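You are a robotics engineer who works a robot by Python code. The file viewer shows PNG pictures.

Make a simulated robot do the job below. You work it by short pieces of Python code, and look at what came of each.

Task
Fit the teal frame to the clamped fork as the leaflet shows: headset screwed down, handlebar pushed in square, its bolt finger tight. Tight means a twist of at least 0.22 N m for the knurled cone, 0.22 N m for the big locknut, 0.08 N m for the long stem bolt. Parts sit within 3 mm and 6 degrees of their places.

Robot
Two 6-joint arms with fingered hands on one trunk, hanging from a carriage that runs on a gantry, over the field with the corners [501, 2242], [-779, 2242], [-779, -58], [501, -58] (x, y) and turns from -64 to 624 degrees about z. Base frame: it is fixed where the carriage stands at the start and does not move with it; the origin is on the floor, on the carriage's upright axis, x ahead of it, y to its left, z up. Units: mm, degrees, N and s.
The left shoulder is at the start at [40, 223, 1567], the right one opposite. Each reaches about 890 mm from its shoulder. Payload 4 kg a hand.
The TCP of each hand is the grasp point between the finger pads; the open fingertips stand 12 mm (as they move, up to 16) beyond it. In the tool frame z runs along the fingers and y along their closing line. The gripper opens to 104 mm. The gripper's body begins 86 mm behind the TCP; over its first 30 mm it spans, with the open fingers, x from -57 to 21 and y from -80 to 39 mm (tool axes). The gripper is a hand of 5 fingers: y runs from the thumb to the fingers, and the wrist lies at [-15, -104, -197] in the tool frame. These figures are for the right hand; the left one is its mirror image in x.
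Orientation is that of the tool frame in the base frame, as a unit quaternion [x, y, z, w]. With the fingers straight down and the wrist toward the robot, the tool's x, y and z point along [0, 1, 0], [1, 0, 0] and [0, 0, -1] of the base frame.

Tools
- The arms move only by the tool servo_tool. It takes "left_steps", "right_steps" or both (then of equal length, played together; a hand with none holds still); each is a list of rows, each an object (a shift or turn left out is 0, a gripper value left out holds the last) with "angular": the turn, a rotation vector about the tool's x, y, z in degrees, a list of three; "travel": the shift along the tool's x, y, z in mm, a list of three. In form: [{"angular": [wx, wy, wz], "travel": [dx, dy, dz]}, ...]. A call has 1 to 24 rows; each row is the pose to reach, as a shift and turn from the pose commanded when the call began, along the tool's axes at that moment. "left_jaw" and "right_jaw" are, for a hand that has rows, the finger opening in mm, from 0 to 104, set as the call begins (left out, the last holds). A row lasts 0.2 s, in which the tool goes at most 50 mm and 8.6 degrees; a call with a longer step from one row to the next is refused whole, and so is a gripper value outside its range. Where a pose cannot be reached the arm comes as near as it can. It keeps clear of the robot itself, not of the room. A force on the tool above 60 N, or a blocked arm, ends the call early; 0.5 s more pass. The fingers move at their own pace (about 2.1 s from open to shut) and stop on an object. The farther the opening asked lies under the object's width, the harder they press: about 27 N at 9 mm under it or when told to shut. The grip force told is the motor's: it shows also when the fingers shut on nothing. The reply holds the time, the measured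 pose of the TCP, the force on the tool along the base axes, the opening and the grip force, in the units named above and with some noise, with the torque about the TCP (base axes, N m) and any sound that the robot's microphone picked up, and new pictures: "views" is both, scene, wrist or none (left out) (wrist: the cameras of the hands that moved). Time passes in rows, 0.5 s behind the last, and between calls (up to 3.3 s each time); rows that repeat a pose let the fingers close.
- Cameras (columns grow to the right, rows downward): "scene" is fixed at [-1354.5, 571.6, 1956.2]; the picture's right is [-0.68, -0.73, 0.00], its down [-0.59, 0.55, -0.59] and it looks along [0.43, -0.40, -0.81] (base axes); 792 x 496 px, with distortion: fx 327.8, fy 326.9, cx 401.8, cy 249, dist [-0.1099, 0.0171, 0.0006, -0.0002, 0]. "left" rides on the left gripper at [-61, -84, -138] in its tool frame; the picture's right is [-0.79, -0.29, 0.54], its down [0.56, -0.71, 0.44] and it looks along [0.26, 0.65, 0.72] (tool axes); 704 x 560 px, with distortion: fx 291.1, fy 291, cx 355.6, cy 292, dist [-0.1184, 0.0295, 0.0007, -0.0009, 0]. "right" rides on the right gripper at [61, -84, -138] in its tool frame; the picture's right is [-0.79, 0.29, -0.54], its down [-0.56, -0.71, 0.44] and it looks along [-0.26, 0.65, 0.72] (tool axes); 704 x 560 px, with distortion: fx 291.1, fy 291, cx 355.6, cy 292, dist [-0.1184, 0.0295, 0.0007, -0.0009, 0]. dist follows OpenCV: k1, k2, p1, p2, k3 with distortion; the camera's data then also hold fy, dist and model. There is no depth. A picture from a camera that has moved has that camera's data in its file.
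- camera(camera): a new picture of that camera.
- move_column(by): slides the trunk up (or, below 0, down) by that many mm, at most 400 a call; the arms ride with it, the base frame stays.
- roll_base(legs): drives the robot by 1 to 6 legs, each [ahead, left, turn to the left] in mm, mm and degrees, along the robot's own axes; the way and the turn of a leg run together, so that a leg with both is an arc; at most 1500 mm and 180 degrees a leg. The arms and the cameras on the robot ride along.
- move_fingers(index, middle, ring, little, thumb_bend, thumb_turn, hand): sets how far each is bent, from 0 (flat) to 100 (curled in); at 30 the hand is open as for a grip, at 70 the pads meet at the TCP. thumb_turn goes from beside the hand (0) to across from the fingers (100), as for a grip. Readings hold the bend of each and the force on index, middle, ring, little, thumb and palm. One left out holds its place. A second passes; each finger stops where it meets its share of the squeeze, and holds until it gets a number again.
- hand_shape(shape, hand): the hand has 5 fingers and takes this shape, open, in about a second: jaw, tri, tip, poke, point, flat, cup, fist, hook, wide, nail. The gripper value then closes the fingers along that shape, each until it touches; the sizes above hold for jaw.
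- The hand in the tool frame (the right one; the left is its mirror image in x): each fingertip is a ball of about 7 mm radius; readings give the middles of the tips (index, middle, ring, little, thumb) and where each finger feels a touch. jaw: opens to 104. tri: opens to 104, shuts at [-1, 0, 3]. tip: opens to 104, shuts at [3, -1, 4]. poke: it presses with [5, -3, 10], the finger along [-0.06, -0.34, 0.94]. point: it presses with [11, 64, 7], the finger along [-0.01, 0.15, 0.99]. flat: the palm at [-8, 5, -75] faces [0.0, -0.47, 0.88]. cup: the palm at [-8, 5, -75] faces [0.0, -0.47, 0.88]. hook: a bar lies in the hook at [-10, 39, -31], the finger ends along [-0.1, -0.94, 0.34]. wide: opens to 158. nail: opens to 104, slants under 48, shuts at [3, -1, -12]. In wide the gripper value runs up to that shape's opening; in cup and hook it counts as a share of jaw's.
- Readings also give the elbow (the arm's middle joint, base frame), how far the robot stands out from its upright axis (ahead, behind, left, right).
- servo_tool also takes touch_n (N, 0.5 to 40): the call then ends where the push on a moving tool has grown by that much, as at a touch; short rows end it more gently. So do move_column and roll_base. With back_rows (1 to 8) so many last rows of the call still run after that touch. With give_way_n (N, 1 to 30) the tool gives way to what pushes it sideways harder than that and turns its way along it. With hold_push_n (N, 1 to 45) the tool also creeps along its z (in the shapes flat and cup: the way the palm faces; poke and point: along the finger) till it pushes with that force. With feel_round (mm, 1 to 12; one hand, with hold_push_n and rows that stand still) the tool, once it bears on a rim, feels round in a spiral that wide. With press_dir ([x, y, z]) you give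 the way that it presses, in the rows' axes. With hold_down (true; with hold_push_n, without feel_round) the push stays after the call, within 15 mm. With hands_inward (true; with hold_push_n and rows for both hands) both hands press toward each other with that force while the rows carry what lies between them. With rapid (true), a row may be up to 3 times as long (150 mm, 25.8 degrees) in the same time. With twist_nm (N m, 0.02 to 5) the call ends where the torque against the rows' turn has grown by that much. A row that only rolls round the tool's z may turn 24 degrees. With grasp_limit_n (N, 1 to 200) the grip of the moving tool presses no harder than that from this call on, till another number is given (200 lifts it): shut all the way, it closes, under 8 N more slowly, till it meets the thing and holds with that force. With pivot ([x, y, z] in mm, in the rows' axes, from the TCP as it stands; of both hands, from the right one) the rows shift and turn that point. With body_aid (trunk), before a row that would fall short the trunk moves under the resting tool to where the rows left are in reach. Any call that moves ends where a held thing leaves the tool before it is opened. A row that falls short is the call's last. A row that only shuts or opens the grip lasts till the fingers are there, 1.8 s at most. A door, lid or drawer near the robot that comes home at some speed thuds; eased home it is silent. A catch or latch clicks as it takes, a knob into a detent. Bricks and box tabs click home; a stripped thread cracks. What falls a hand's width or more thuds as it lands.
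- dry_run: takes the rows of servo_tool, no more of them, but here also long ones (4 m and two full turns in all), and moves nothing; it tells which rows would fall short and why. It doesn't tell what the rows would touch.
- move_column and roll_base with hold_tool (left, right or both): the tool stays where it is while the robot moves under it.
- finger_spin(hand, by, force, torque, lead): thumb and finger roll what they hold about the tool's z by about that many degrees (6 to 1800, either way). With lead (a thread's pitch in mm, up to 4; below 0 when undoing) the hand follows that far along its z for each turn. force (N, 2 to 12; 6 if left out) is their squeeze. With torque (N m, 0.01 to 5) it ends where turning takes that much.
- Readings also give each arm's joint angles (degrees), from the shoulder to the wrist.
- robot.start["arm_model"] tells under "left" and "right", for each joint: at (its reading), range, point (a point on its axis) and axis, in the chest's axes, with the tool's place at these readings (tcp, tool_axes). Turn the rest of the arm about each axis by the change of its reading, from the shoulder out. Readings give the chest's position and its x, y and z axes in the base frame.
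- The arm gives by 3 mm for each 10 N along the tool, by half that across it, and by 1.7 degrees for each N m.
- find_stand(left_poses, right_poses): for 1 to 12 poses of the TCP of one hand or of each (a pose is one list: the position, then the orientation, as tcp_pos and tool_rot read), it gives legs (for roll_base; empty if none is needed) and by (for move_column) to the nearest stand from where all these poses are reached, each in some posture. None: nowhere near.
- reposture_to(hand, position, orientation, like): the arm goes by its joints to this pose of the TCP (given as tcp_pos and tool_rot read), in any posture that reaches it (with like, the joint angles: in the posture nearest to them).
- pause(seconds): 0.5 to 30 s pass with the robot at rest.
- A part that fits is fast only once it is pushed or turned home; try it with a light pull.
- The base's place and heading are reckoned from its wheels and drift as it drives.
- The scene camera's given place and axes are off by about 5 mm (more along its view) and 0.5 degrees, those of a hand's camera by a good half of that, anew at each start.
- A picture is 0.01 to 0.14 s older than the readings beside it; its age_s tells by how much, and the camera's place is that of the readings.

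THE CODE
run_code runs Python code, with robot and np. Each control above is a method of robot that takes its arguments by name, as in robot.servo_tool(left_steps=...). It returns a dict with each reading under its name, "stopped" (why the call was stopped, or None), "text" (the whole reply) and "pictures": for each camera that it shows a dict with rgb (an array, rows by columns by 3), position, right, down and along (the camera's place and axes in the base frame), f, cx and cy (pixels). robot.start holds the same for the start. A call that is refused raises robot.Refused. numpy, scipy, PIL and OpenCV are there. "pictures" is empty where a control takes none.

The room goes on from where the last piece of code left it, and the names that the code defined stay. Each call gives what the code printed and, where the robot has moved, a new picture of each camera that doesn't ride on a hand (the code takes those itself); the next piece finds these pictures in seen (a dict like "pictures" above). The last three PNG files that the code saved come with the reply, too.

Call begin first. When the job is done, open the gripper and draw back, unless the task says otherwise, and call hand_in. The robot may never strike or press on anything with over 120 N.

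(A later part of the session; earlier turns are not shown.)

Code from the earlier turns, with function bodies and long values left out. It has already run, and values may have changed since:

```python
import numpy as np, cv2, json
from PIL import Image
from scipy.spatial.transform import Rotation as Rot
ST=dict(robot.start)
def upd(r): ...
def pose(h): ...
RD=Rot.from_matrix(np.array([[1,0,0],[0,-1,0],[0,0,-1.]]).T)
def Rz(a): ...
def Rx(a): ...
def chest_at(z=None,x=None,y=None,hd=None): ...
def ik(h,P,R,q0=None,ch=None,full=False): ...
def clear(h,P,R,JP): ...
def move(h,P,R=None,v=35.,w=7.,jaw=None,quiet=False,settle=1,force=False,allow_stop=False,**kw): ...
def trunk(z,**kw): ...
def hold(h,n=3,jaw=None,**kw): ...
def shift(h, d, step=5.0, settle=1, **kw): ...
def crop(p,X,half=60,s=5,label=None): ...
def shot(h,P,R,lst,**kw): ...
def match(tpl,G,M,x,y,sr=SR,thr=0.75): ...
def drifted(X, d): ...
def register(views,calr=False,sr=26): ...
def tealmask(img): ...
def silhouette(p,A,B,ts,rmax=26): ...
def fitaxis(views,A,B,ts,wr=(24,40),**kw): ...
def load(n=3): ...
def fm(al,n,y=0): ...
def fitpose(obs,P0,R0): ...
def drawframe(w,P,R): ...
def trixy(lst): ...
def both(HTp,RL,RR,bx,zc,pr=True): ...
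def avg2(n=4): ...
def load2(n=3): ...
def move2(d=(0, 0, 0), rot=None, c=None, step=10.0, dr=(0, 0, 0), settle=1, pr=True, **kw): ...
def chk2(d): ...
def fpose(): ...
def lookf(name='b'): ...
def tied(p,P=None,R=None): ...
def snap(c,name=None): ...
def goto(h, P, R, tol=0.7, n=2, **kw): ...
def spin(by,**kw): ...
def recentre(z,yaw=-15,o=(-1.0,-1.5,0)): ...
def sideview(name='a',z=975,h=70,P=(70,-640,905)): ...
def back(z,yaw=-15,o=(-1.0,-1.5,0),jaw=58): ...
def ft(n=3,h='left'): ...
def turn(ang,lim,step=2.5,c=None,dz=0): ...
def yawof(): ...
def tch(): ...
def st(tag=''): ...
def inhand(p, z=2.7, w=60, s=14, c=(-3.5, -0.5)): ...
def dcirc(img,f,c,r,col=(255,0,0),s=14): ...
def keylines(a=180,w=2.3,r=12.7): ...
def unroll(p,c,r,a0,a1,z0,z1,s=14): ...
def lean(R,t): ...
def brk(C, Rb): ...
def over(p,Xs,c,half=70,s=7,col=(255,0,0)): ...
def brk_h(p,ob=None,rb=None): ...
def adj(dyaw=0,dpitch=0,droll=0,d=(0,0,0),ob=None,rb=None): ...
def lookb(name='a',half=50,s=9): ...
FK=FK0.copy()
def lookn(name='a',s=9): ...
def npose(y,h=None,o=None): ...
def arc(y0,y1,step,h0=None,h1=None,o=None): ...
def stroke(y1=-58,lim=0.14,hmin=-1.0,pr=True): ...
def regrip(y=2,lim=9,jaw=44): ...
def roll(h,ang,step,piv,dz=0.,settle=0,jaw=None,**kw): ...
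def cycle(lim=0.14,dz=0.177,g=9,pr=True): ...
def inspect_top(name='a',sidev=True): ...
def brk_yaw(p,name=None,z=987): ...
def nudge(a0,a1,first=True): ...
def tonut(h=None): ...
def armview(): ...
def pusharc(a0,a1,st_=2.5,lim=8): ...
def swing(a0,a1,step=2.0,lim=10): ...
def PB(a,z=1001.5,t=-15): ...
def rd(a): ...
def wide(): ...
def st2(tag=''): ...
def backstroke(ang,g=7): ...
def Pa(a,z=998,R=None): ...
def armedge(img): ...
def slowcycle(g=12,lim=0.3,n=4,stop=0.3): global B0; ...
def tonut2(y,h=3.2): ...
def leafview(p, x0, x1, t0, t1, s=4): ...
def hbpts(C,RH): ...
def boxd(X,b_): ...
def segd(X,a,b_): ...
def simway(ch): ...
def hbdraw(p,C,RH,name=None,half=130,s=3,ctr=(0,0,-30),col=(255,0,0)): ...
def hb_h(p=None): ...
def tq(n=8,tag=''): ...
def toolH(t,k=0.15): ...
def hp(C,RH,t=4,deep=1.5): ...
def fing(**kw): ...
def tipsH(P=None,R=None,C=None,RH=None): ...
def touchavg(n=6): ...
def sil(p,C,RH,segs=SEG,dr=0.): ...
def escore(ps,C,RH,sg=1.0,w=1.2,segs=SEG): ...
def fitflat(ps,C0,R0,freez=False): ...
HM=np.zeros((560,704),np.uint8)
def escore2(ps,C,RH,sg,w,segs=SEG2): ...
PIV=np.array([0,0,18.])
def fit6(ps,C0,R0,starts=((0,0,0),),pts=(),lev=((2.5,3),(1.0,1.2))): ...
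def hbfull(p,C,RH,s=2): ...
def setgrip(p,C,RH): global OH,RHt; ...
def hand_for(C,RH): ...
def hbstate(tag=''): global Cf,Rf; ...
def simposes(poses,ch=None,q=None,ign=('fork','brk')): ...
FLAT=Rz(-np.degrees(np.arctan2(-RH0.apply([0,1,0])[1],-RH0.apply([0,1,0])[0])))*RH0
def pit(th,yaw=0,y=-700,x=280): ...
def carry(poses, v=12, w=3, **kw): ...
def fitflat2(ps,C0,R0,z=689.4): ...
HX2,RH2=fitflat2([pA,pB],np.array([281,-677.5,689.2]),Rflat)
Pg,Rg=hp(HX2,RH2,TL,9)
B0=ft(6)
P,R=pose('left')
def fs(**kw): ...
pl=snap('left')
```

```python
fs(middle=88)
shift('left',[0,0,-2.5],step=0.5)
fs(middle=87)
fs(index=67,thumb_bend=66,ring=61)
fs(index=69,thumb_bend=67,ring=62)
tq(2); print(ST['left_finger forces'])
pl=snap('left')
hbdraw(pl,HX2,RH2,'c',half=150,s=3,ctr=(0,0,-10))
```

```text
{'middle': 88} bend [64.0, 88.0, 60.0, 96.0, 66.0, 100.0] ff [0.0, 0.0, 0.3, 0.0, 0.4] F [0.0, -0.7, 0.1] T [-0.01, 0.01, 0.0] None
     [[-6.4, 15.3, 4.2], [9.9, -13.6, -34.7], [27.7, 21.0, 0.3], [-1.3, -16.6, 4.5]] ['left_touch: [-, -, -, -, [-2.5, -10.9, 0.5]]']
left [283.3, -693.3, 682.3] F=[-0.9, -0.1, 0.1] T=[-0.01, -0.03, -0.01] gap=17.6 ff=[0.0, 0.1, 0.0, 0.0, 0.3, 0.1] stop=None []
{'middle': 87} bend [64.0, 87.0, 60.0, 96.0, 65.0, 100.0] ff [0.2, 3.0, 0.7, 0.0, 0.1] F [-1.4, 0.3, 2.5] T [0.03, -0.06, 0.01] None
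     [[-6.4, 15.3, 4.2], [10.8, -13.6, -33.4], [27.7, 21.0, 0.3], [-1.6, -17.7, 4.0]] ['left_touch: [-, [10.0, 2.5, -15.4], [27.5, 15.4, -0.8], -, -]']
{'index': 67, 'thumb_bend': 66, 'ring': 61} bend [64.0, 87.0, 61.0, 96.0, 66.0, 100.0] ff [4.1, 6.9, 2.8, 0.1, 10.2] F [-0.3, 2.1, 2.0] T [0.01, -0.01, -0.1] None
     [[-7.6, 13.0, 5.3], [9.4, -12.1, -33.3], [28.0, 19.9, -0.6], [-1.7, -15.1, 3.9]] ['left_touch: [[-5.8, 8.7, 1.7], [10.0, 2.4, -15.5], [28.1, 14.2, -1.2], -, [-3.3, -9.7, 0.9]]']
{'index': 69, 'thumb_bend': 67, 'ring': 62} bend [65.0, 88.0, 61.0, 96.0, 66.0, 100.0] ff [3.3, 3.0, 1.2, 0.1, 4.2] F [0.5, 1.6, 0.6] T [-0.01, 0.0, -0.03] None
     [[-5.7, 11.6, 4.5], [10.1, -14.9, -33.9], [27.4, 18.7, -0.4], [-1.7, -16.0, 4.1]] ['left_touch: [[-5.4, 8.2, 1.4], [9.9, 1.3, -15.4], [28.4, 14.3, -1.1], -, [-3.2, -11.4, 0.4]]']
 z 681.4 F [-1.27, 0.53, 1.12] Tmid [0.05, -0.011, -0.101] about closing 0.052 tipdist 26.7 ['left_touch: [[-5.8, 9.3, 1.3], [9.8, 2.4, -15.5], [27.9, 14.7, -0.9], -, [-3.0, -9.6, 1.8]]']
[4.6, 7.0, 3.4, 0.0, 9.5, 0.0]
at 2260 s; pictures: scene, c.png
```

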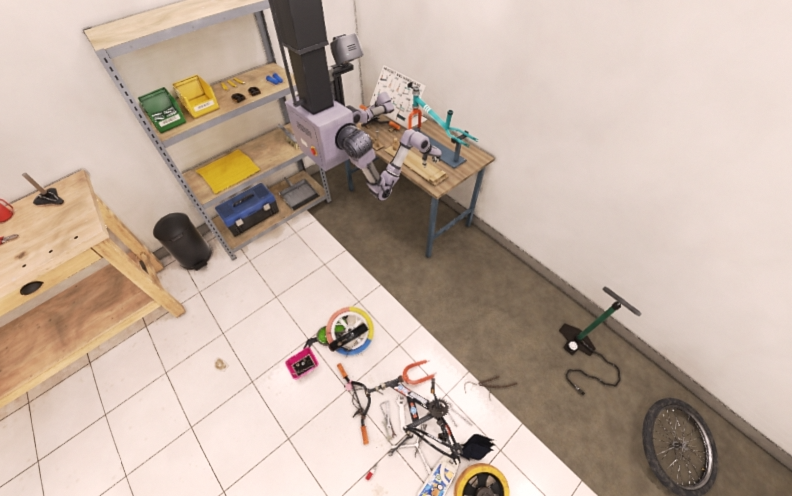

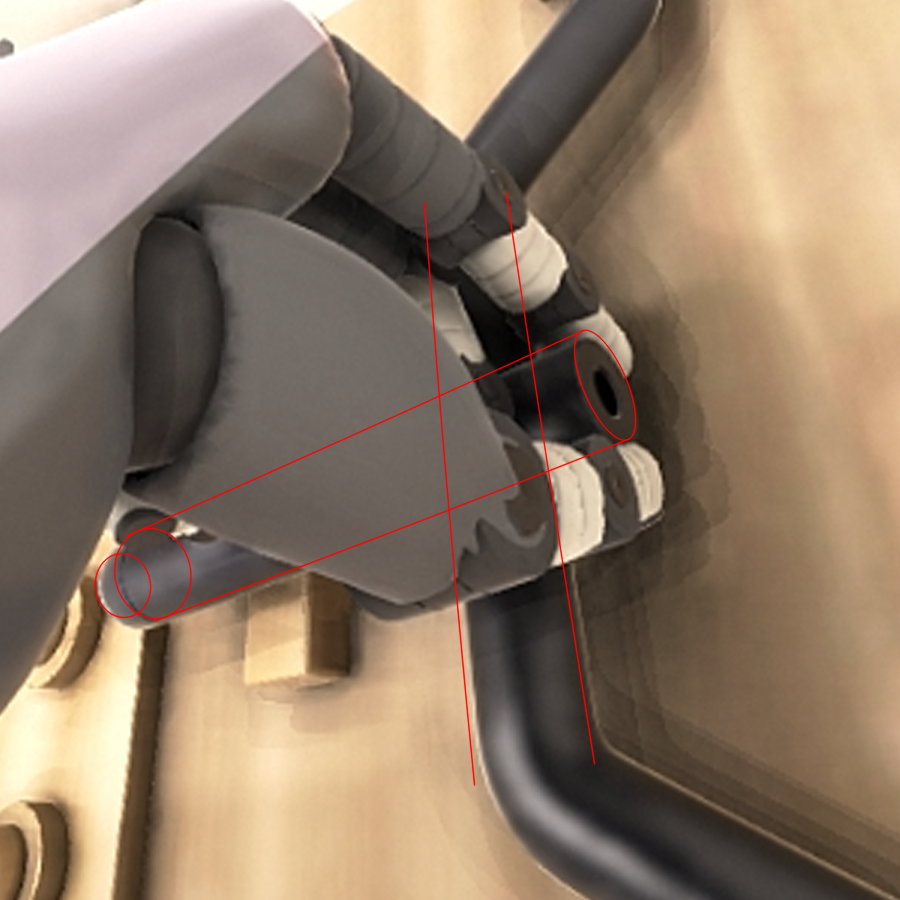

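```python
fs(index=78,thumb_bend=72)
for i in range(3):
    upd(robot.pause(seconds=1)); print(ST['left_finger forces'],ST['left_bend'],np.array(ST['left_fingertips'])[[0,1,2,4]].tolist())
tq(2)
pl=snap('left')
hbdraw(pl,HX2,RH2,'c',half=150,s=3,ctr=(0,0,-10))
```

```text
{'index': 78, 'thumb_bend': 72} bend [65.0, 87.0, 61.0, 96.0, 70.0, 100.0] ff [6.3, 4.4, 5.2, 0.1, 10.5] F [-1.8, 0.5, 2.0] T [0.05, 0.04, -0.18] None
     [[-7.2, 11.9, 5.0], [10.3, -14.4, -34.0], [28.2, 18.0, 1.4], [-2.1, -13.5, 5.2]] ['left_touch: [[-6.0, 9.0, 1.2], [9.5, 1.2, -15.7], [28.5, 13.7, 0.2], -, [-2.2, -10.7, -0.3]]']
[6.5, 4.1, 5.1, 0.0, 9.9, 0.0] [65.0, 87.0, 61.0, 96.0, 70.0, 100.0] [[-7.2, 11.9, 5.0], [10.3, -14.4, -34.0], [28.2, 18.0, 1.4], [-2.1, -13.5, 5.2]]
[6.5, 4.0, 5.0, 0.0, 9.9, 0.0] [65.0, 87.0, 61.0, 96.0, 70.0, 100.0] [[-7.2, 11.9, 5.0], [10.3, -14.4, -34.0], [28.2, 18.0, 1.4], [-2.1, -13.5, 5.2]]
[6.4, 4.0, 5.1, 0.0, 9.9, 0.1] [65.0, 87.0, 61.0, 96.0, 70.0, 100.0] [[-7.2, 11.9, 5.0], [10.3, -14.4, -34.0], [28.2, 18.0, 1.4], [-2.1, -13.5, 5.2]]
 z 682.3 F [-0.52, 0.83, 1.72] Tmid [0.011, 0.026, -0.179] about closing 0.010 tipdist 25.9 ['left_touch: [[-6.4, 9.0, 0.5], [10.5, 2.8, -16.0], [28.0, 14.4, 0.0], -, [-3.4, -10.4, 0.3]]']
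at 2265 s; pictures: scene, c.png
```

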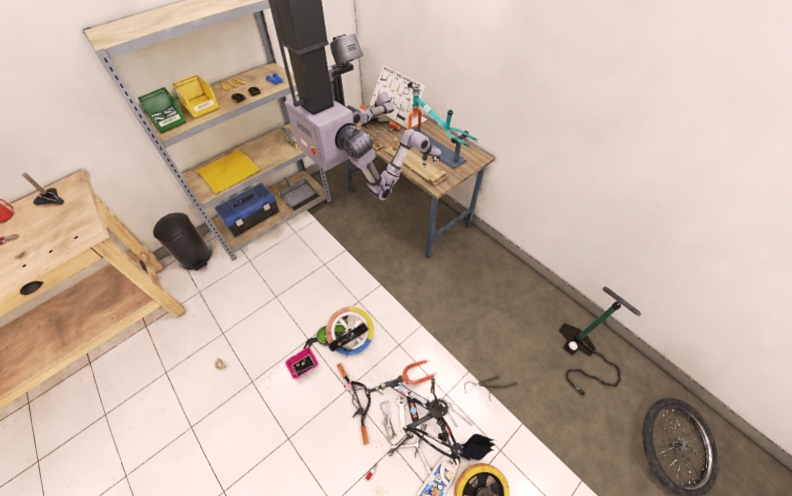

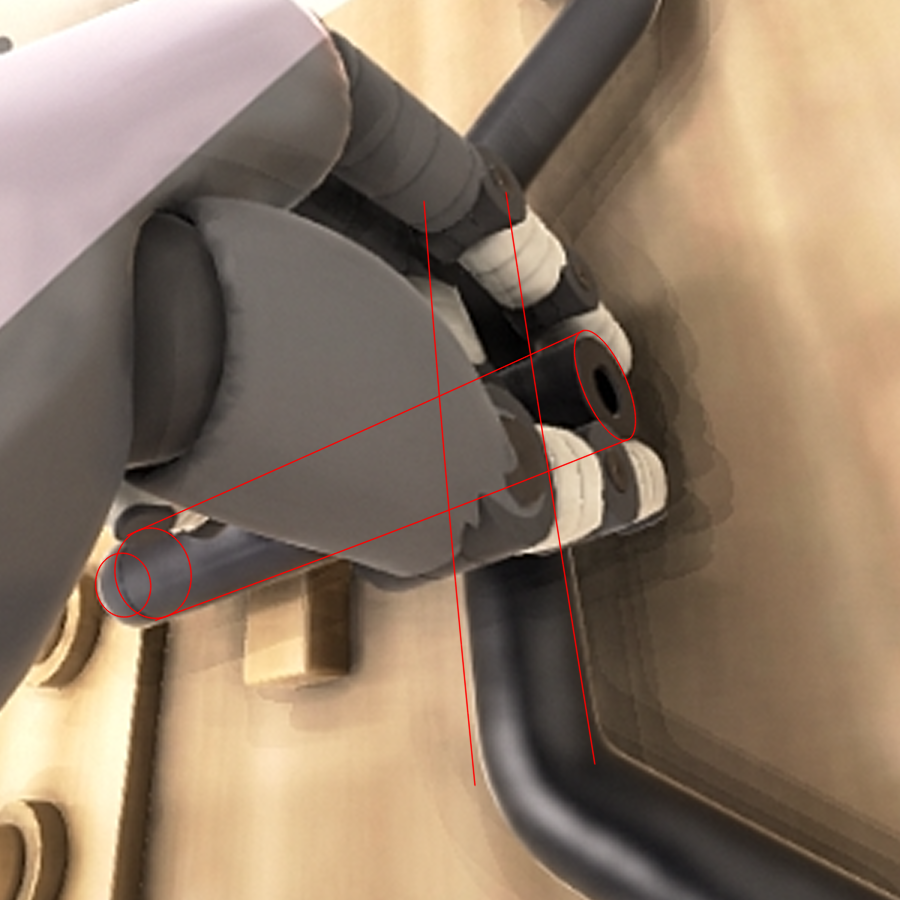

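```python
hold('left',2,grasp_limit_n=200)
fs(index=88,thumb_bend=82)
for i in range(2):
    upd(robot.pause(seconds=1)); print(ST['left_finger forces'],ST['left_bend'],np.array(ST['left_fingertips'])[[0,1,2,4]].tolist())
tq(2)
pl=snap('left')
hbdraw(pl,HX2,RH2,'c',half=150,s=3,ctr=(0,0,-10))
```

```text
{'index': 88, 'thumb_bend': 82} bend [63.0, 88.0, 60.0, 96.0, 69.0, 100.0] ff [11.8, 8.2, 5.3, 0.1, 15.8] F [-1.0, -0.1, -1.0] T [0.06, -0.04, -0.04] None
     [[-6.9, 15.1, 4.9], [10.1, -14.1, -34.4], [28.1, 20.5, 0.7], [-4.4, -10.7, 2.8]] ['left_touch: [[-6.5, 12.9, 0.0], [10.2, 5.4, -16.9], [27.8, 16.0, -1.4], -, [-4.1, -5.5, 0.3]]']
[12.3, 7.9, 4.3, 0.1, 15.3, 0.0] [63.0, 88.0, 60.0, 96.0, 69.0, 100.0] [[-6.9, 15.1, 4.9], [10.1, -14.1, -34.4], [27.4, 19.8, 0.5], [-4.4, -9.1, 3.3]]
[12.4, 7.9, 4.4, 0.0, 15.3, 0.1] [63.0, 88.0, 60.0, 96.0, 69.0, 100.0] [[-6.9, 15.1, 4.9], [9.9, -14.8, -33.9], [27.4, 19.8, 0.5], [-4.4, -9.1, 3.3]]
 z 680.4 F [0.28, -0.12, -0.58] Tmid [0.049, 0.022, -0.038] about closing 0.054 tipdist 24.4 ['left_touch: [[-7.0, 13.4, -0.4], [10.1, 5.1, -17.1], [28.1, 16.4, -1.2], -, [-4.3, -5.4, -0.5]]']
at 2270 s; pictures: scene, c.png
```

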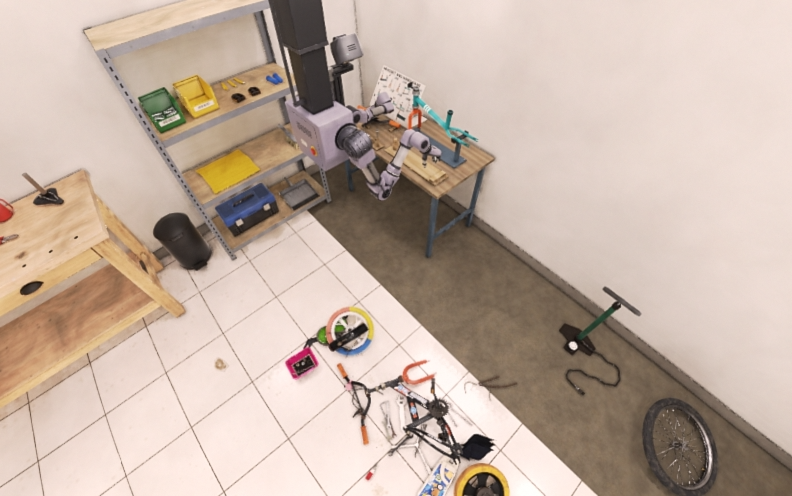

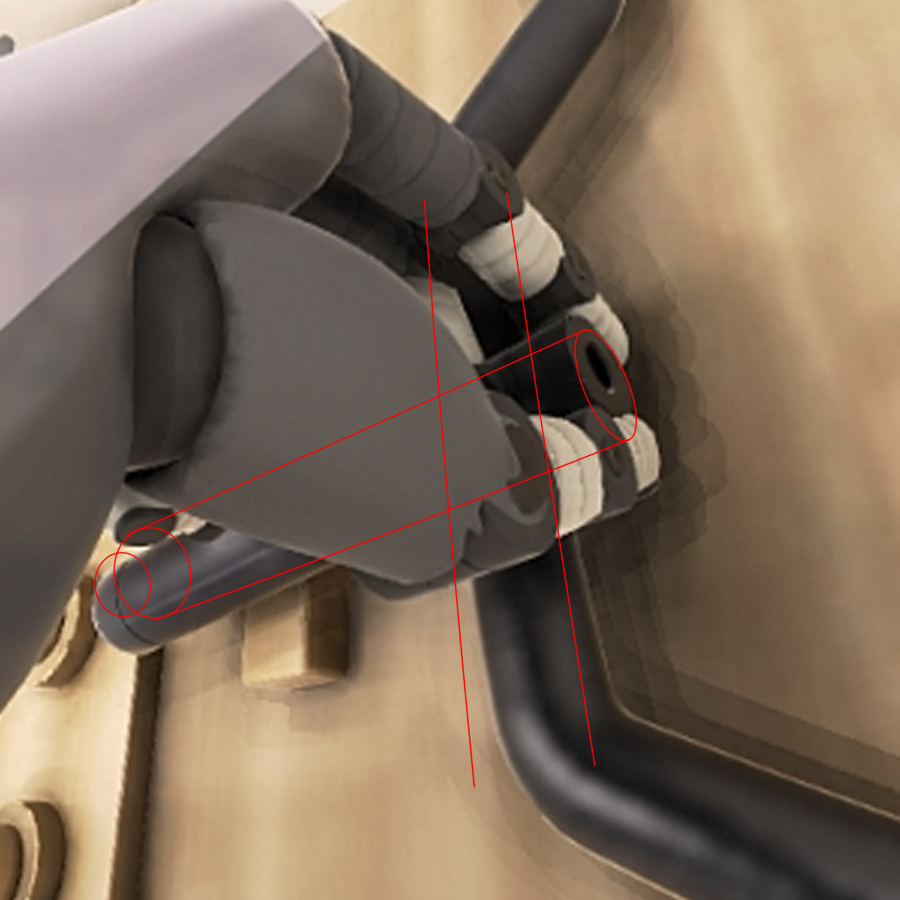

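```python
HM0=HM.copy()
cv2.fillPoly(HM,[np.array([(300,300),(335,330),(335,360),(350,345),(384,350),(384,385),(300,400)],'i4')],1)
pl=snap('left'); Cf,Rf=fit6([pl],HX2,RH2,[(5,0,0),(3,0,3)]); setgrip(pl,Cf,Rf); print(Cf)
for dz in (3,3,6):
    shift('left',[0,0,dz],step=1); tq(2); pl=hbstate(); print(ST['left_finger forces'])
Image.fromarray(hbfull(pl,Cf,Rf)).save('b.png')
```

```text
fit -55.4 [4.3, -0.4, -1.2, 5.0, -0.2, -0.9]
[ 285.1 -679.1  688.3]
left [283.0, -692.3, 682.4] F=[-0.1, 0.6, 0.2] T=[0.07, -0.01, -0.02] gap=9.7 ff=[12.6, 7.6, 3.9, 0.0, 15.2, 0.1] stop=None []
 z 682.0 F [-0.17, 0.53, -0.13] Tmid [0.044, -0.003, -0.018] about closing 0.045 tipdist 24.4 ['left_touch: [[-7.4, 13.0, 0.0], [9.8, 5.4, -16.9], [27.3, 14.7, -1.3], -, [-4.9, -5.6, -0.4]]']
fit -59.8 [0.4, 0.4, -0.8, 0.8, 0.3, -0.5]
 2272.3 C [ 284.7 -678.2  689.3] stub in tool [-5.4  3.7 -6.7] relrot [ 5.7 -2.4 -1.1] tipdist 24.4 12.6 15.2
[12.6, 7.6, 4.1, 0.0, 15.2, 0.0]
left [283.7, -692.4, 686.9] F=[0.5, -0.5, -5.3] T=[0.03, 0.02, 0.01] gap=9.7 ff=[12.8, 7.6, 3.9, 0.1, 15.2, 0.0] stop=None []
 z 686.9 F [-0.82, -0.22, -5.63] Tmid [0.019, 0.002, -0.022] about closing 0.021 tipdist 24.4 ['left_touch: [[-7.2, 13.2, 0.2], [9.9, 3.3, -17.3], [26.5, 15.1, -1.7], -, [-4.8, -4.6, 0.8]]']
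fit -63.5 [1.2, 0.8, -0.3, 0.5, 1.1, -1.8]
 2274.6 C [ 285.7 -677.5  693. ] stub in tool [-4.8  5.  -6.4] relrot [ 6.3 -1.3 -2.8] tipdist 24.4 12.8 15.0
[12.8, 7.7, 3.8, 0.0, 15.0, 0.0]
left [282.1, -692.4, 693.7] F=[0.0, 0.0, -5.2] T=[0.06, 0.08, -0.02] gap=9.7 ff=[13.0, 7.5, 3.9, 0.1, 15.1, 0.0] stop=None []
 z 693.8 F [-0.57, -0.62, -5.53] Tmid [0.026, 0.003, -0.001] about closing 0.026 tipdist 24.4 ['left_touch: [[-7.1, 12.2, 0.1], [9.0, 4.7, -17.2], [27.3, 15.0, -1.1], -, [-4.8, -5.8, 0.1]]']
fit -72.5 [0.4, 0.2, 0.1, 0.4, 0.7, -0.8]
 2277.0 C [ 286.2 -677.3  700.6] stub in tool [-4.6  5.5 -6.5] relrot [ 6.6 -0.5 -3.6] tipdist 24.4 13.0 15.1
[13.0, 7.6, 4.0, 0.1, 15.1, 0.0]
at 2277 s; pictures: scene, b.png
```

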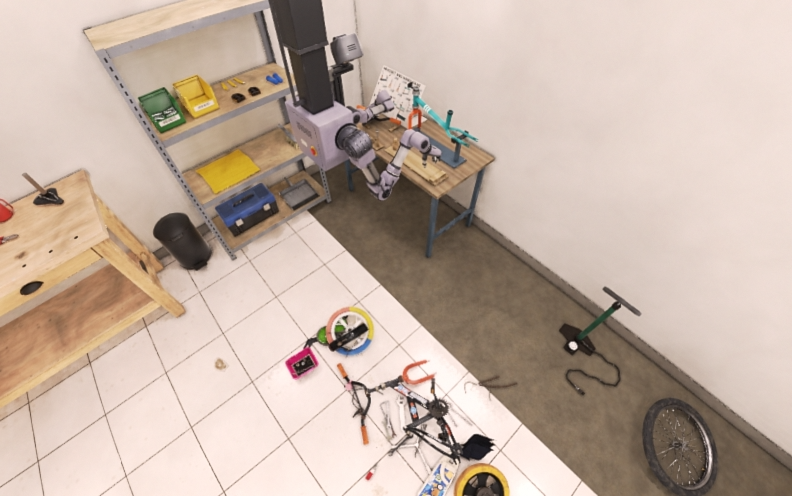

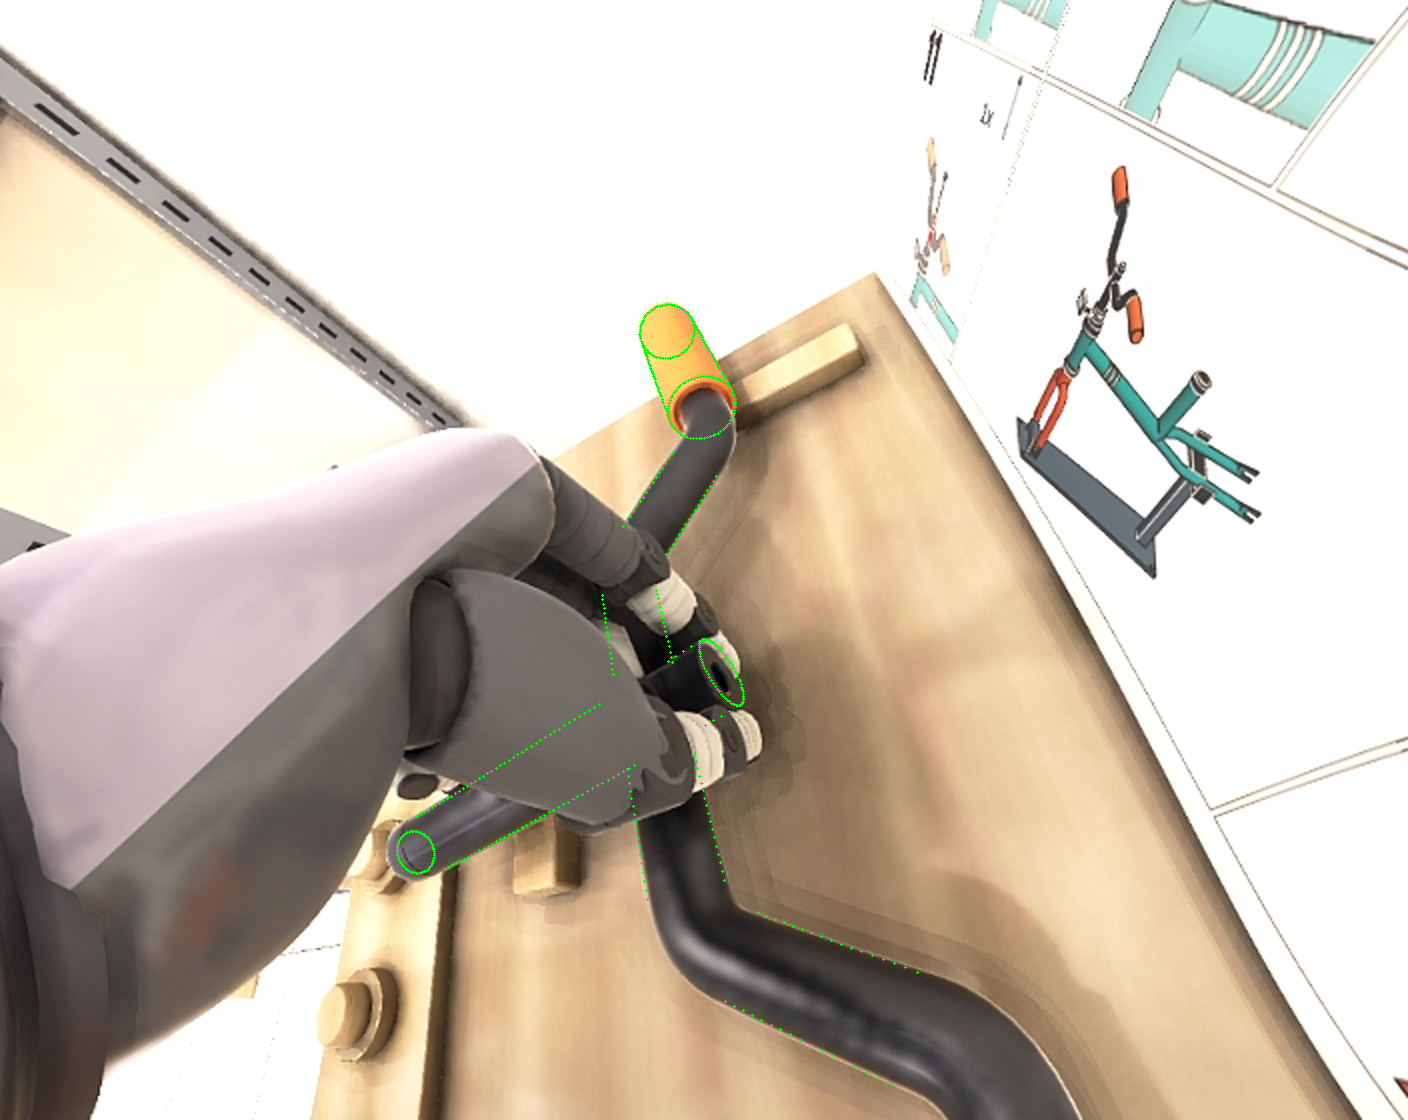

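```python
shift('left',[0,0,12],step=2); pl=hbstate()
upd(robot.pause(seconds=8)); pl=hbstate(); print(ST['left_finger forces'])
simposes([pit(t,-0.17*t) for t in (0,15,30,45,60,75,90)])
carry([pit(t,-0.17*t) for t in (0,15,30)],v=6,w=2.5)
pl=hbstate(); print(ST['left_finger forces'])
upd(robot.pause(seconds=4)); tq(2); pl=hbstate(); print(ST['left_finger forces'])
Image.fromarray(hbfull(pl,Cf,Rf)).save('b.png')
```

```text
left [282.1, -692.1, 705.8] F=[-0.4, 0.3, -5.3] T=[0.04, 0.0, 0.01] gap=9.7 ff=[13.0, 7.6, 3.9, 0.1, 15.2, 0.0] stop=None []
fit -82.3 [-0.1, -0.8, 1.1, 0.4, 0.1, -0.3]
 2278.9 C [ 285.2 -678.1  713.3] stub in tool [-5.5  5.3 -7.6] relrot [ 7.  -0.4 -3.9] tipdist 23.9 13.0 15.2
fit -82.7 [-0.1, -0.2, 0.3, 0.0, -0.5, 0.1]
 2286.9 C [ 285.1 -678.3  713.7] stub in tool [-5.7  5.1 -7.9] relrot [ 7.  -0.9 -3.8] tipdist 23.9 13.0 15.1
[13.0, 7.5, 3.9, 0.0, 15.1, 0.0]
[280.0, -682.0, 735.0] [48.0, 2.0, 0.0, 45.0, -39.0, -91.0, 89.0] 0.0 26 bolt | bar 59 table arm 132 tip [280.0, -572.0, 735.0] elb [99.0, -372.0, 891.0]
[281.0, -683.0, 756.0] [38.0, 3.0, 0.0, 66.0, -37.0, -87.0, 90.0] 0.0 33 bolt | bar 55 table arm 132 tip [285.0, -577.0, 728.0] elb [103.0, -331.0, 846.0]
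[281.0, -684.0, 776.0] [30.0, 5.0, 0.0, 80.0, -34.0, -79.0, 94.0] 0.0 57 bolt | bar 49 table arm 132 tip [290.0, -590.0, 721.0] elb [111.0, -294.0, 817.0]
[282.0, -687.0, 793.0] [23.0, 7.0, 0.0, 89.0, -32.0, -68.0, 102.0] 0.0 77 bolt | bar 43 table arm 132 tip [292.0, -611.0, 716.0] elb [123.0, -258.0, 796.0]
[282.0, -691.0, 806.0] [17.0, 9.0, 0.0, 92.0, -32.0, -53.0, 113.0] 0.0 91 bolt | bar 39 table arm 132 tip [291.0, -637.0, 711.0] elb [138.0, -225.0, 783.0]
[281.0, -695.0, 814.0] [12.0, 12.0, 0.0, 89.0, -40.0, -37.0, 134.0] 0.0 101 bolt | bar 36 table arm 132 tip [287.0, -668.0, 708.0] elb [154.0, -199.0, 777.0]
[280.0, -700.0, 817.0] [10.0, 17.0, 0.0, 79.0, -73.0, -22.0, 171.0] 36.6 78 table | bar 35 table arm 133 tip [280.0, -700.0, 708.0] elb [184.0, -185.0, 780.0]
left [274.6, -700.5, 775.2] F=[0.8, 0.3, -5.1] T=[-0.02, 0.01, -0.01] gap=9.7 ff=[12.9, 7.4, 4.4, 0.0, 15.1, 0.0] stop=None []
fit -88.5 [-0.5, 0.4, -1.5, 1.1, 0.3, 0.1]
 2291.1 C [ 281.  -685.1  773.7] stub in tool [-4.6  4.6 -6.9] relrot [ 8.1 -0.7 -3.7] tipdist 24.8 12.9 15.1
[12.9, 7.4, 4.4, 0.0, 15.1, 0.0]
 z 775.2 F [-0.62, -0.12, -5.28] Tmid [-0.014, -0.015, -0.002] about closing -0.012 tipdist 24.8 ['left_touch: [[-6.2, 14.4, -0.1], [10.7, 3.4, -15.6], [26.0, 16.5, -1.0], -, [-4.7, -5.3, -0.7]]']
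fit -88.6 [0.0, 0.0, 1.3, -0.0, 0.4, -0.4]
 2296.1 C [ 281.  -685.1  774.9] stub in tool [-5.2  4.6 -8. ] relrot [ 8.1 -0.2 -4. ] tipdist 24.8 13.0 15.0
[13.0, 7.4, 4.3, 0.0, 15.0, 0.0]
at 2296 s; pictures: scene, b.png
```

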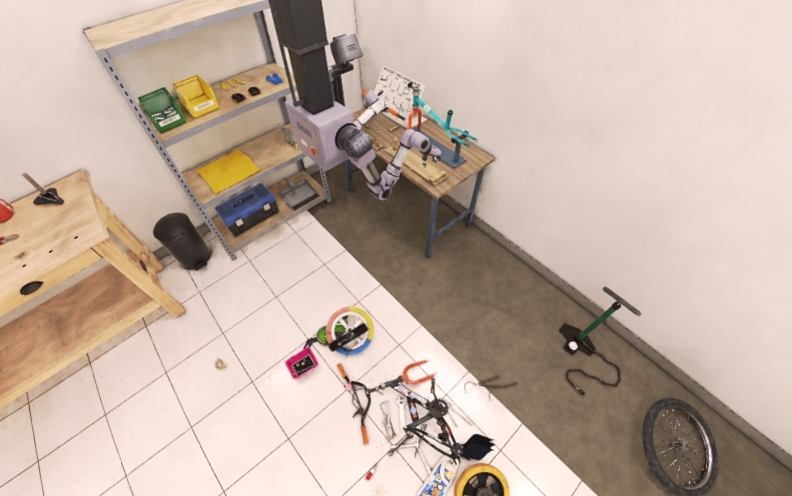

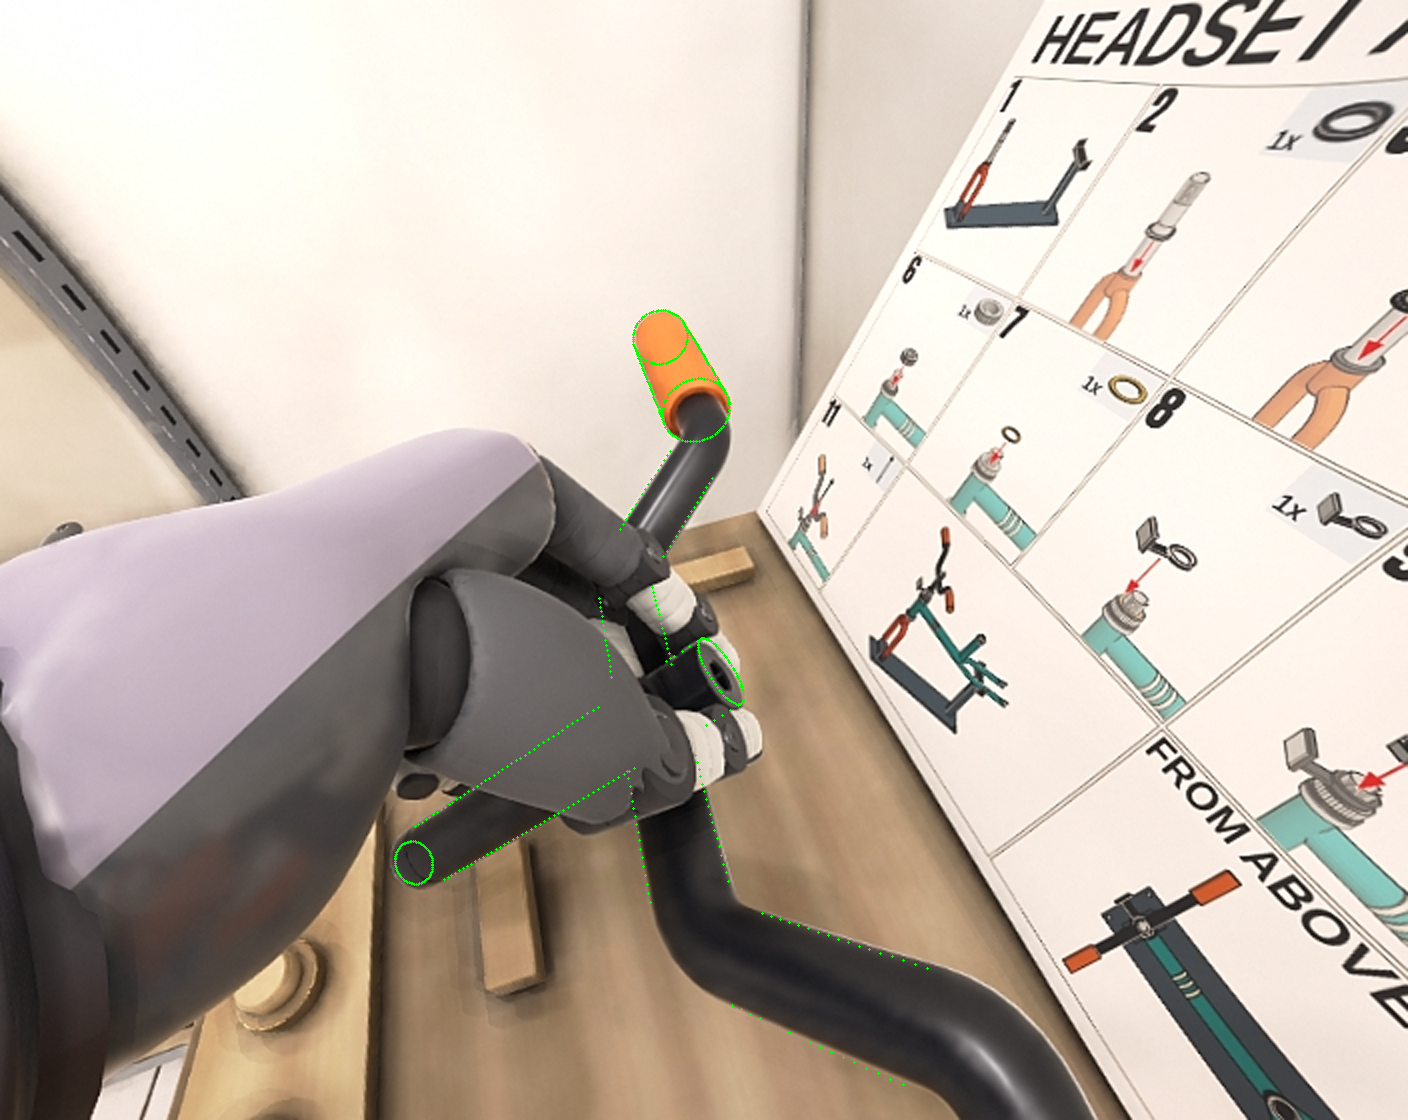

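```python
simposes([pit(t,y) for t,y in ((45,-10),(60,-16),(75,-22),(90,-28))])
carry([pit(45,-10),pit(60,-16)],v=6,w=2.5)
pl=hbstate(); print(ST['left_finger forces'])
upd(robot.pause(seconds=4)); tq(2); pl=hbstate(); print(ST['left_finger forces'])
Image.fromarray(hbfull(pl,Cf,Rf)).save('b.png')
```

```text
[282.0, -687.0, 793.0] [23.0, 7.0, 0.0, 90.0, -29.0, -67.0, 98.0] 0.0 84 bolt | bar 43 table arm 132 tip [296.0, -611.0, 716.0] elb [129.0, -255.0, 795.0]
[282.0, -691.0, 806.0] [16.0, 12.0, 0.0, 94.0, -24.0, -51.0, 107.0] 0.0 110 bolt | bar 39 table arm 132 tip [298.0, -639.0, 711.0] elb [155.0, -217.0, 783.0]
[282.0, -696.0, 814.0] [11.0, 16.0, 0.0, 92.0, -25.0, -31.0, 122.0] 0.0 114 table | bar 36 table arm 132 tip [292.0, -669.0, 708.0] elb [180.0, -188.0, 780.0]
[280.0, -700.0, 817.0] [9.0, 25.0, 0.0, 78.0, -75.0, -8.0, 171.0] 68.4 88 table | bar 35 table arm 133 tip [280.0, -700.0, 708.0] elb [228.0, -174.0, 795.0]
left [274.1, -704.7, 812.4] F=[0.5, -0.2, -4.9] T=[0.01, 0.05, 0.02] gap=9.2 ff=[12.9, 8.0, 4.7, 0.0, 15.0, 0.0] stop=None []
fit -85.4 [0.2, 0.3, -0.2, 0.6, 0.4, -0.5]
 2299.5 C [ 282.3 -691.6  806.3] stub in tool [-4.9  4.7 -8.2] relrot [ 8.7  0.2 -4.5] tipdist 24.7 12.9 15.0
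[12.9, 8.0, 4.7, 0.0, 15.0, 0.0]
 z 812.4 F [0.58, -0.37, -5.43] Tmid [-0.031, 0.014, -0.025] about closing -0.035 tipdist 24.7 ['left_touch: [[-7.5, 14.4, -0.6], [9.8, 3.0, -16.4], [26.5, 17.7, -0.7], -, [-5.2, -4.9, -0.1]]']
fit -83.2 [-1.0, 0.7, 1.6, 0.5, -0.1, -0.1]
 2304.5 C [ 281.3 -690.6  808. ] stub in tool [-6.1  3.6 -9.5] relrot [ 9.2  0.1 -4.6] tipdist 24.7 12.9 15.0
[12.9, 7.9, 4.9, 0.1, 15.0, 0.0]
at 2304 s; pictures: scene, b.png
```

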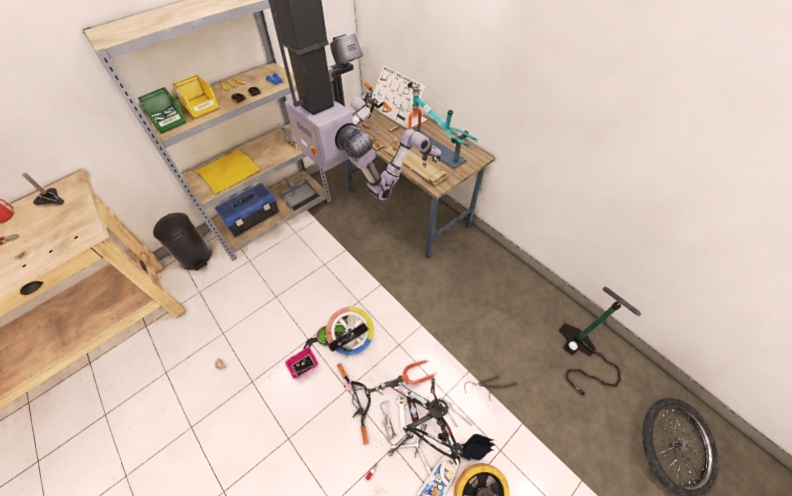

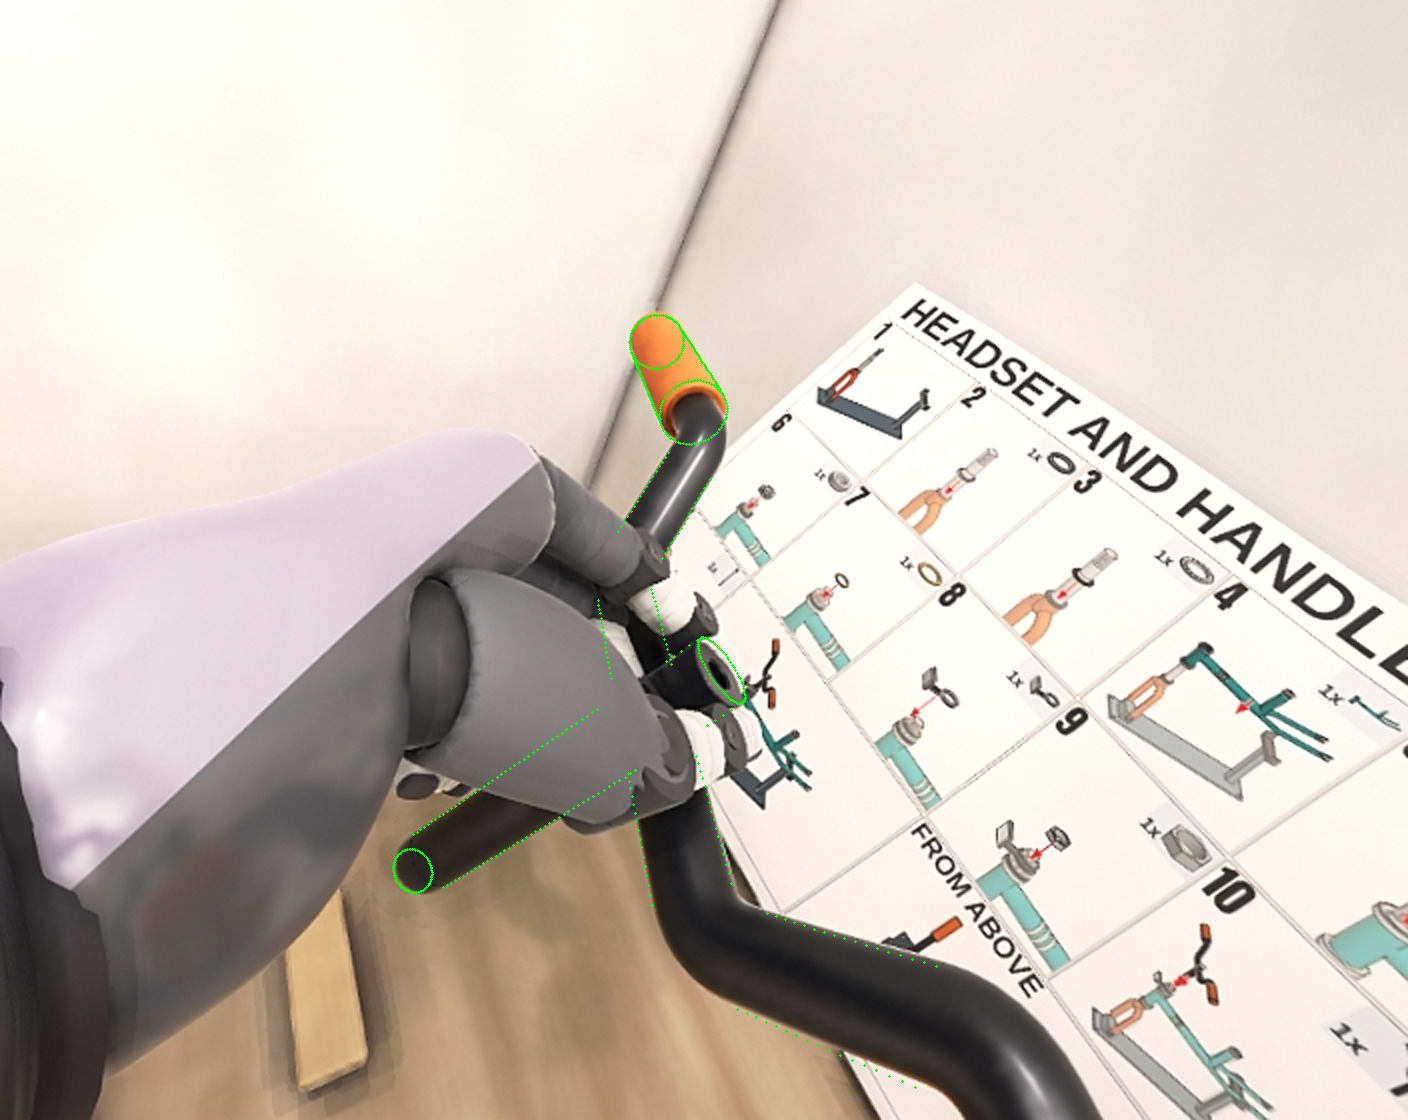

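```python
def hpose(pin,pitch,yaw):
    RH=Rz(yaw)*Rx(-pitch)*FLAT; return np.array(pin,float)-RH.apply(PIV),RH
RT=[hpose((280,-700,952),60,-16),hpose((240,-700,1030),64,-30),hpose((190,-700,1100),72,-46),hpose((130,-705,1160),84,-60),hpose((70,-740,1165),90,-66),(FK+[0,0,140],Rz(24)),(FK+[0,0,95],Rz(24)),(FK+[0,0,90],Rz(12)),(FK+[0,0,85],Rz(0)),(FK+[0,0,58],Rz(0))]
for z in (1200,1230):
    print(z); simposes(RT,chest_at(z))
print(RD.as_matrix().round(2).tolist())
for P_,yw in (((-230,-690,1040),65),((-215,-690,1040),70),((-200,-700,1040),80)):
    R_=Rz(yw)*RD; q,e,JP=ik('right',P_,R_,None,chest_at(1230),True); o=np.array(P_)+R_.apply([61,-84,-138]); d=R_.inv().apply(FK-o); 
    print(P_,yw,q.round(0),round(e,1),clear('right',np.array(P_),R_,JP),o.round(0),round(np.linalg.norm(d)),'px',(355.6+291*(d@[-0.79,0.29,-0.54])/(d@[-0.26,0.65,0.72])).round(),(292+291*(d@[-0.56,-0.71,0.44])/(d@[-0.26,0.65,0.72])).round())
```

```text
1200
[282.0, -691.0, 936.0] [17.0, 12.0, 0.0, 97.0, -23.0, -55.0, 104.0] 0.0 165 bolt | bar 91 leaf arm 130 tip [298.0, -639.0, 842.0] elb [157.0, -226.0, 888.0]
[244.0, -693.0, 1014.0] [20.0, 16.0, 0.0, 109.0, -4.0, -60.0, 91.0] 0.0 188 bolt | bar 114 leaf arm 130 tip [268.0, -652.0, 915.0] elb [178.0, -240.0, 900.0]
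[194.0, -696.0, 1083.0] [24.0, 21.0, 0.0, 115.0, 18.0, -60.0, 85.0] 0.0 180 shelf | bar 120 wall arm 130 tip [218.0, -673.0, 979.0] elb [205.0, -256.0, 918.0]
[132.0, -704.0, 1142.0] [29.0, 19.0, 0.0, 115.0, 35.0, -56.0, 82.0] 0.0 187 shelf | bar 91 wall arm 130 tip [142.0, -698.0, 1033.0] elb [198.0, -282.0, 932.0]
[70.0, -740.0, 1147.0] [34.0, 9.0, 0.0, 107.0, 37.0, -54.0, 74.0] 0.0 175 bolt | bar 48 wall arm 130 tip [70.0, -740.0, 1038.0] elb [137.0, -314.0, 937.0]
[-18.0, -783.0, 1140.0] [40.0, -7.0, 0.0, 96.0, 26.0, -51.0, 67.0] 0.0 117 brk | bar 5 wall arm 130 tip [-18.0, -783.0, 1031.0] elb [41.0, -339.0, 957.0]
[-18.0, -783.0, 1096.0] [36.0, -7.0, 0.0, 95.0, 29.0, -46.0, 63.0] 0.0 88 brk | bar 5 wall arm 130 tip [-18.0, -783.0, 986.0] elb [43.0, -321.0, 940.0]
[-18.0, -783.0, 1090.0] [39.0, 1.0, 0.0, 90.0, 51.0, -51.0, 53.0] 0.0 76 brk | bar -8 wall arm 130 tip [-18.0, -783.0, 981.0] elb [89.0, -337.0, 952.0]
[-18.0, -783.0, 1086.0] [44.0, 6.0, 0.0, 80.0, 70.0, -58.0, 41.0] 0.0 67 brk | bar -12 wall arm 130 tip [-18.0, -783.0, 976.0] elb [123.0, -358.0, 977.0]
[-18.0, -783.0, 1058.0] [43.0, 6.0, 0.0, 78.0, 73.0, -56.0, 37.0] 0.0 55 brk | bar -12 wall arm 130 tip [-18.0, -783.0, 949.0] elb [123.0, -351.0, 970.0]
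1230
[282.0, -691.0, 936.0] [16.0, 12.0, 0.0, 93.0, -26.0, -50.0, 107.0] 0.0 179 bolt | bar 91 leaf arm 130 tip [298.0, -639.0, 842.0] elb [154.0, -216.0, 914.0]
[244.0, -693.0, 1014.0] [18.0, 15.0, 0.0, 106.0, -5.0, -55.0, 92.0] 0.0 202 bolt | bar 114 leaf arm 130 tip [268.0, -652.0, 915.0] elb [175.0, -225.0, 922.0]
[194.0, -696.0, 1083.0] [21.0, 20.0, 0.0, 113.0, 17.0, -56.0, 84.0] 0.0 184 shelf | bar 120 wall arm 130 tip [218.0, -673.0, 979.0] elb [201.0, -239.0, 938.0]
[132.0, -704.0, 1142.0] [26.0, 19.0, 0.0, 114.0, 35.0, -52.0, 80.0] 0.0 189 shelf | bar 91 wall arm 130 tip [142.0, -698.0, 1033.0] elb [196.0, -265.0, 950.0]
[70.0, -740.0, 1147.0] [31.0, 9.0, 0.0, 106.0, 39.0, -50.0, 71.0] 0.0 181 brk | bar 48 wall arm 130 tip [70.0, -740.0, 1038.0] elb [137.0, -299.0, 955.0]
[-18.0, -783.0, 1140.0] [37.0, -7.0, 0.0, 96.0, 28.0, -48.0, 64.0] 0.0 117 brk | bar 5 wall arm 130 tip [-18.0, -783.0, 1031.0] elb [42.0, -327.0, 976.0]
[-18.0, -783.0, 1096.0] [33.0, -6.0, 0.0, 93.0, 32.0, -43.0, 60.0] 0.0 88 brk | bar 5 wall arm 130 tip [-18.0, -783.0, 986.0] elb [46.0, -310.0, 961.0]
[-18.0, -783.0, 1090.0] [37.0, 1.0, 0.0, 88.0, 54.0, -49.0, 49.0] 0.0 76 brk | bar -8 wall arm 130 tip [-18.0, -783.0, 981.0] elb [91.0, -328.0, 973.0]
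[-18.0, -783.0, 1086.0] [43.0, 6.0, 0.0, 78.0, 73.0, -56.0, 37.0] 0.0 67 brk | bar -12 wall arm 130 tip [-18.0, -783.0, 976.0] elb [123.0, -351.0, 999.0]
[-18.0, -783.0, 1058.0] [41.0, 7.0, 0.0, 75.0, 76.0, -55.0, 33.0] 0.0 55 brk | bar -12 wall arm 130 tip [-18.0, -783.0, 949.0] elb [124.0, -346.0, 994.0]
[[1.0, 0.0, 0.0], [0.0, -1.0, 0.0], [0.0, 0.0, -1.0]]
(-230, -690, 1040) 65 [  55.  -11.    0.   80.   26. -112.  -42.] 0.0 (np.float64(261.6084428452539), 'wall') [-280. -599. 1178.] 366 px 389.0 196.0
(-215, -690, 1040) 70 [  57.  -12.    0.   77.   28. -112.  -45.] 0.0 (np.float64(255.37281858152335), 'wall') [-273. -604. 1178.] 358 px 402.0 216.0
(-200, -700, 1040) 80 [  62.  -12.    0.   67.   31. -112.  -54.] 0.0 (np.float64(230.50389850902002), 'wall') [-272. -625. 1178.] 348 px 418.0 243.0
at 2304 s; pictures: none, as the robot has not moved
```

```python
def rsearch(T,ch,obs,n=4000,zmin=1000,seed=0,mind=70):
    rng=np.random.default_rng(seed); out=[]
    for i in range(n):
        P_=np.array([rng.uniform(-300,-100),rng.uniform(-880,-600),rng.uniform(zmin,zmin+110)])
        az=rng.uniform(-90,30); tl=rng.uniform(0,70); yw=rng.uniform(10,120)
        ax=np.array([np.sin(np.radians(az)),-np.cos(np.radians(az)),0]); R_=Rot.from_rotvec(ax*np.radians(tl))*Rz(yw)*RD
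        o=P_+R_.apply([61,-84,-138]); d=R_.inv().apply(T-o); al=d@[-0.26,0.65,0.72]
        if al<50: continue
        u=355.6+291*(d@[-0.79,0.29,-0.54])/al; v=292+291*(d@[-0.56,-0.71,0.44])/al
        if not(130<u<350 and 90<v<330): continue
        w=P_+R_.apply([-15,-104,-197])
        if w[0]>ch[0][0]-223+45: continue
        hpnt=P_+R_.apply(np.array([[0,60,0],[0,-60,0],[-50,30,-20],[0,0,-60],[0,-30,-110],[61,-84,-138],[-15,-70,-160]]))
        if min(np.linalg.norm(hpnt-X,axis=1).min()-r_ for X,r_ in obs)<mind: continue
        out.append((np.linalg.norm(d),P_,R_,u,v,o))
    out.sort(key=lambda a:a[0]); res=[]
    for dd,P_,R_,u,v,o in out[:60]:
        q,e,JP=ik('right',P_,R_,np.array([40,0,0,90,20,-90,-30.]),ch,True)
        if e<1 and q[1]>-3 and abs(q[5])<106 and q[3]>15:
            res.append((P_,R_)); print(round(dd),P_.round(0),o.round(0),q.round(0),round(u),round(v),R_.apply([0,0,1]).round(2))
            if len(res)>5: break
    return res
FRM=[(np.array([-295,-783,z]),20) for z in (900,950)]+[(np.array([-18-x,-783,935-0.35*x]),20) for x in range(0,300,40)]+[(FK,25)]
OBS=FRM+hbpts(FK+[0,0,140],Rz(18))+hbpts(FK+[0,0,50],Rz(0))
RS=rsearch(FK+[0,0,10],chest_at(1215),OBS)
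```

```text
254 [-142. -829. 1039.] [-261. -707. 1013.] [  60.   -2.    0.   45.   87.  -64. -103.] 234 247 [ 0.7 -0.6 -0.5]
261 [-134. -809. 1028.] [-261. -692. 1045.] [ 63.  -2.   0.  40.  83. -67. -76.] 249 297 [ 0.7 -0.3 -0.6]
272 [-150. -834. 1076.] [-282. -727. 1046.] [  65.   -1.    0.   43.   82.  -70. -113.] 227 233 [ 0.6 -0.7 -0.4]
272 [-176. -857. 1052.] [-273. -717. 1081.] [ 66.  -2.   0.  42.  68. -60. -71.] 158 226 [ 0.6 -0.5 -0.7]
276 [-174. -827. 1009.] [-268. -729. 1116.] [ 71.  -3.   0.  30.  59. -64. -24.] 174 298 [ 0.7  0.  -0.7]
284 [-174. -824. 1080.] [-283. -692. 1057.] [ 53.  -3.   0.  68.  69. -64. -92.] 208 219 [ 0.5 -0.7 -0.5]
at 2304 s; pictures: none, as the robot has not moved
```

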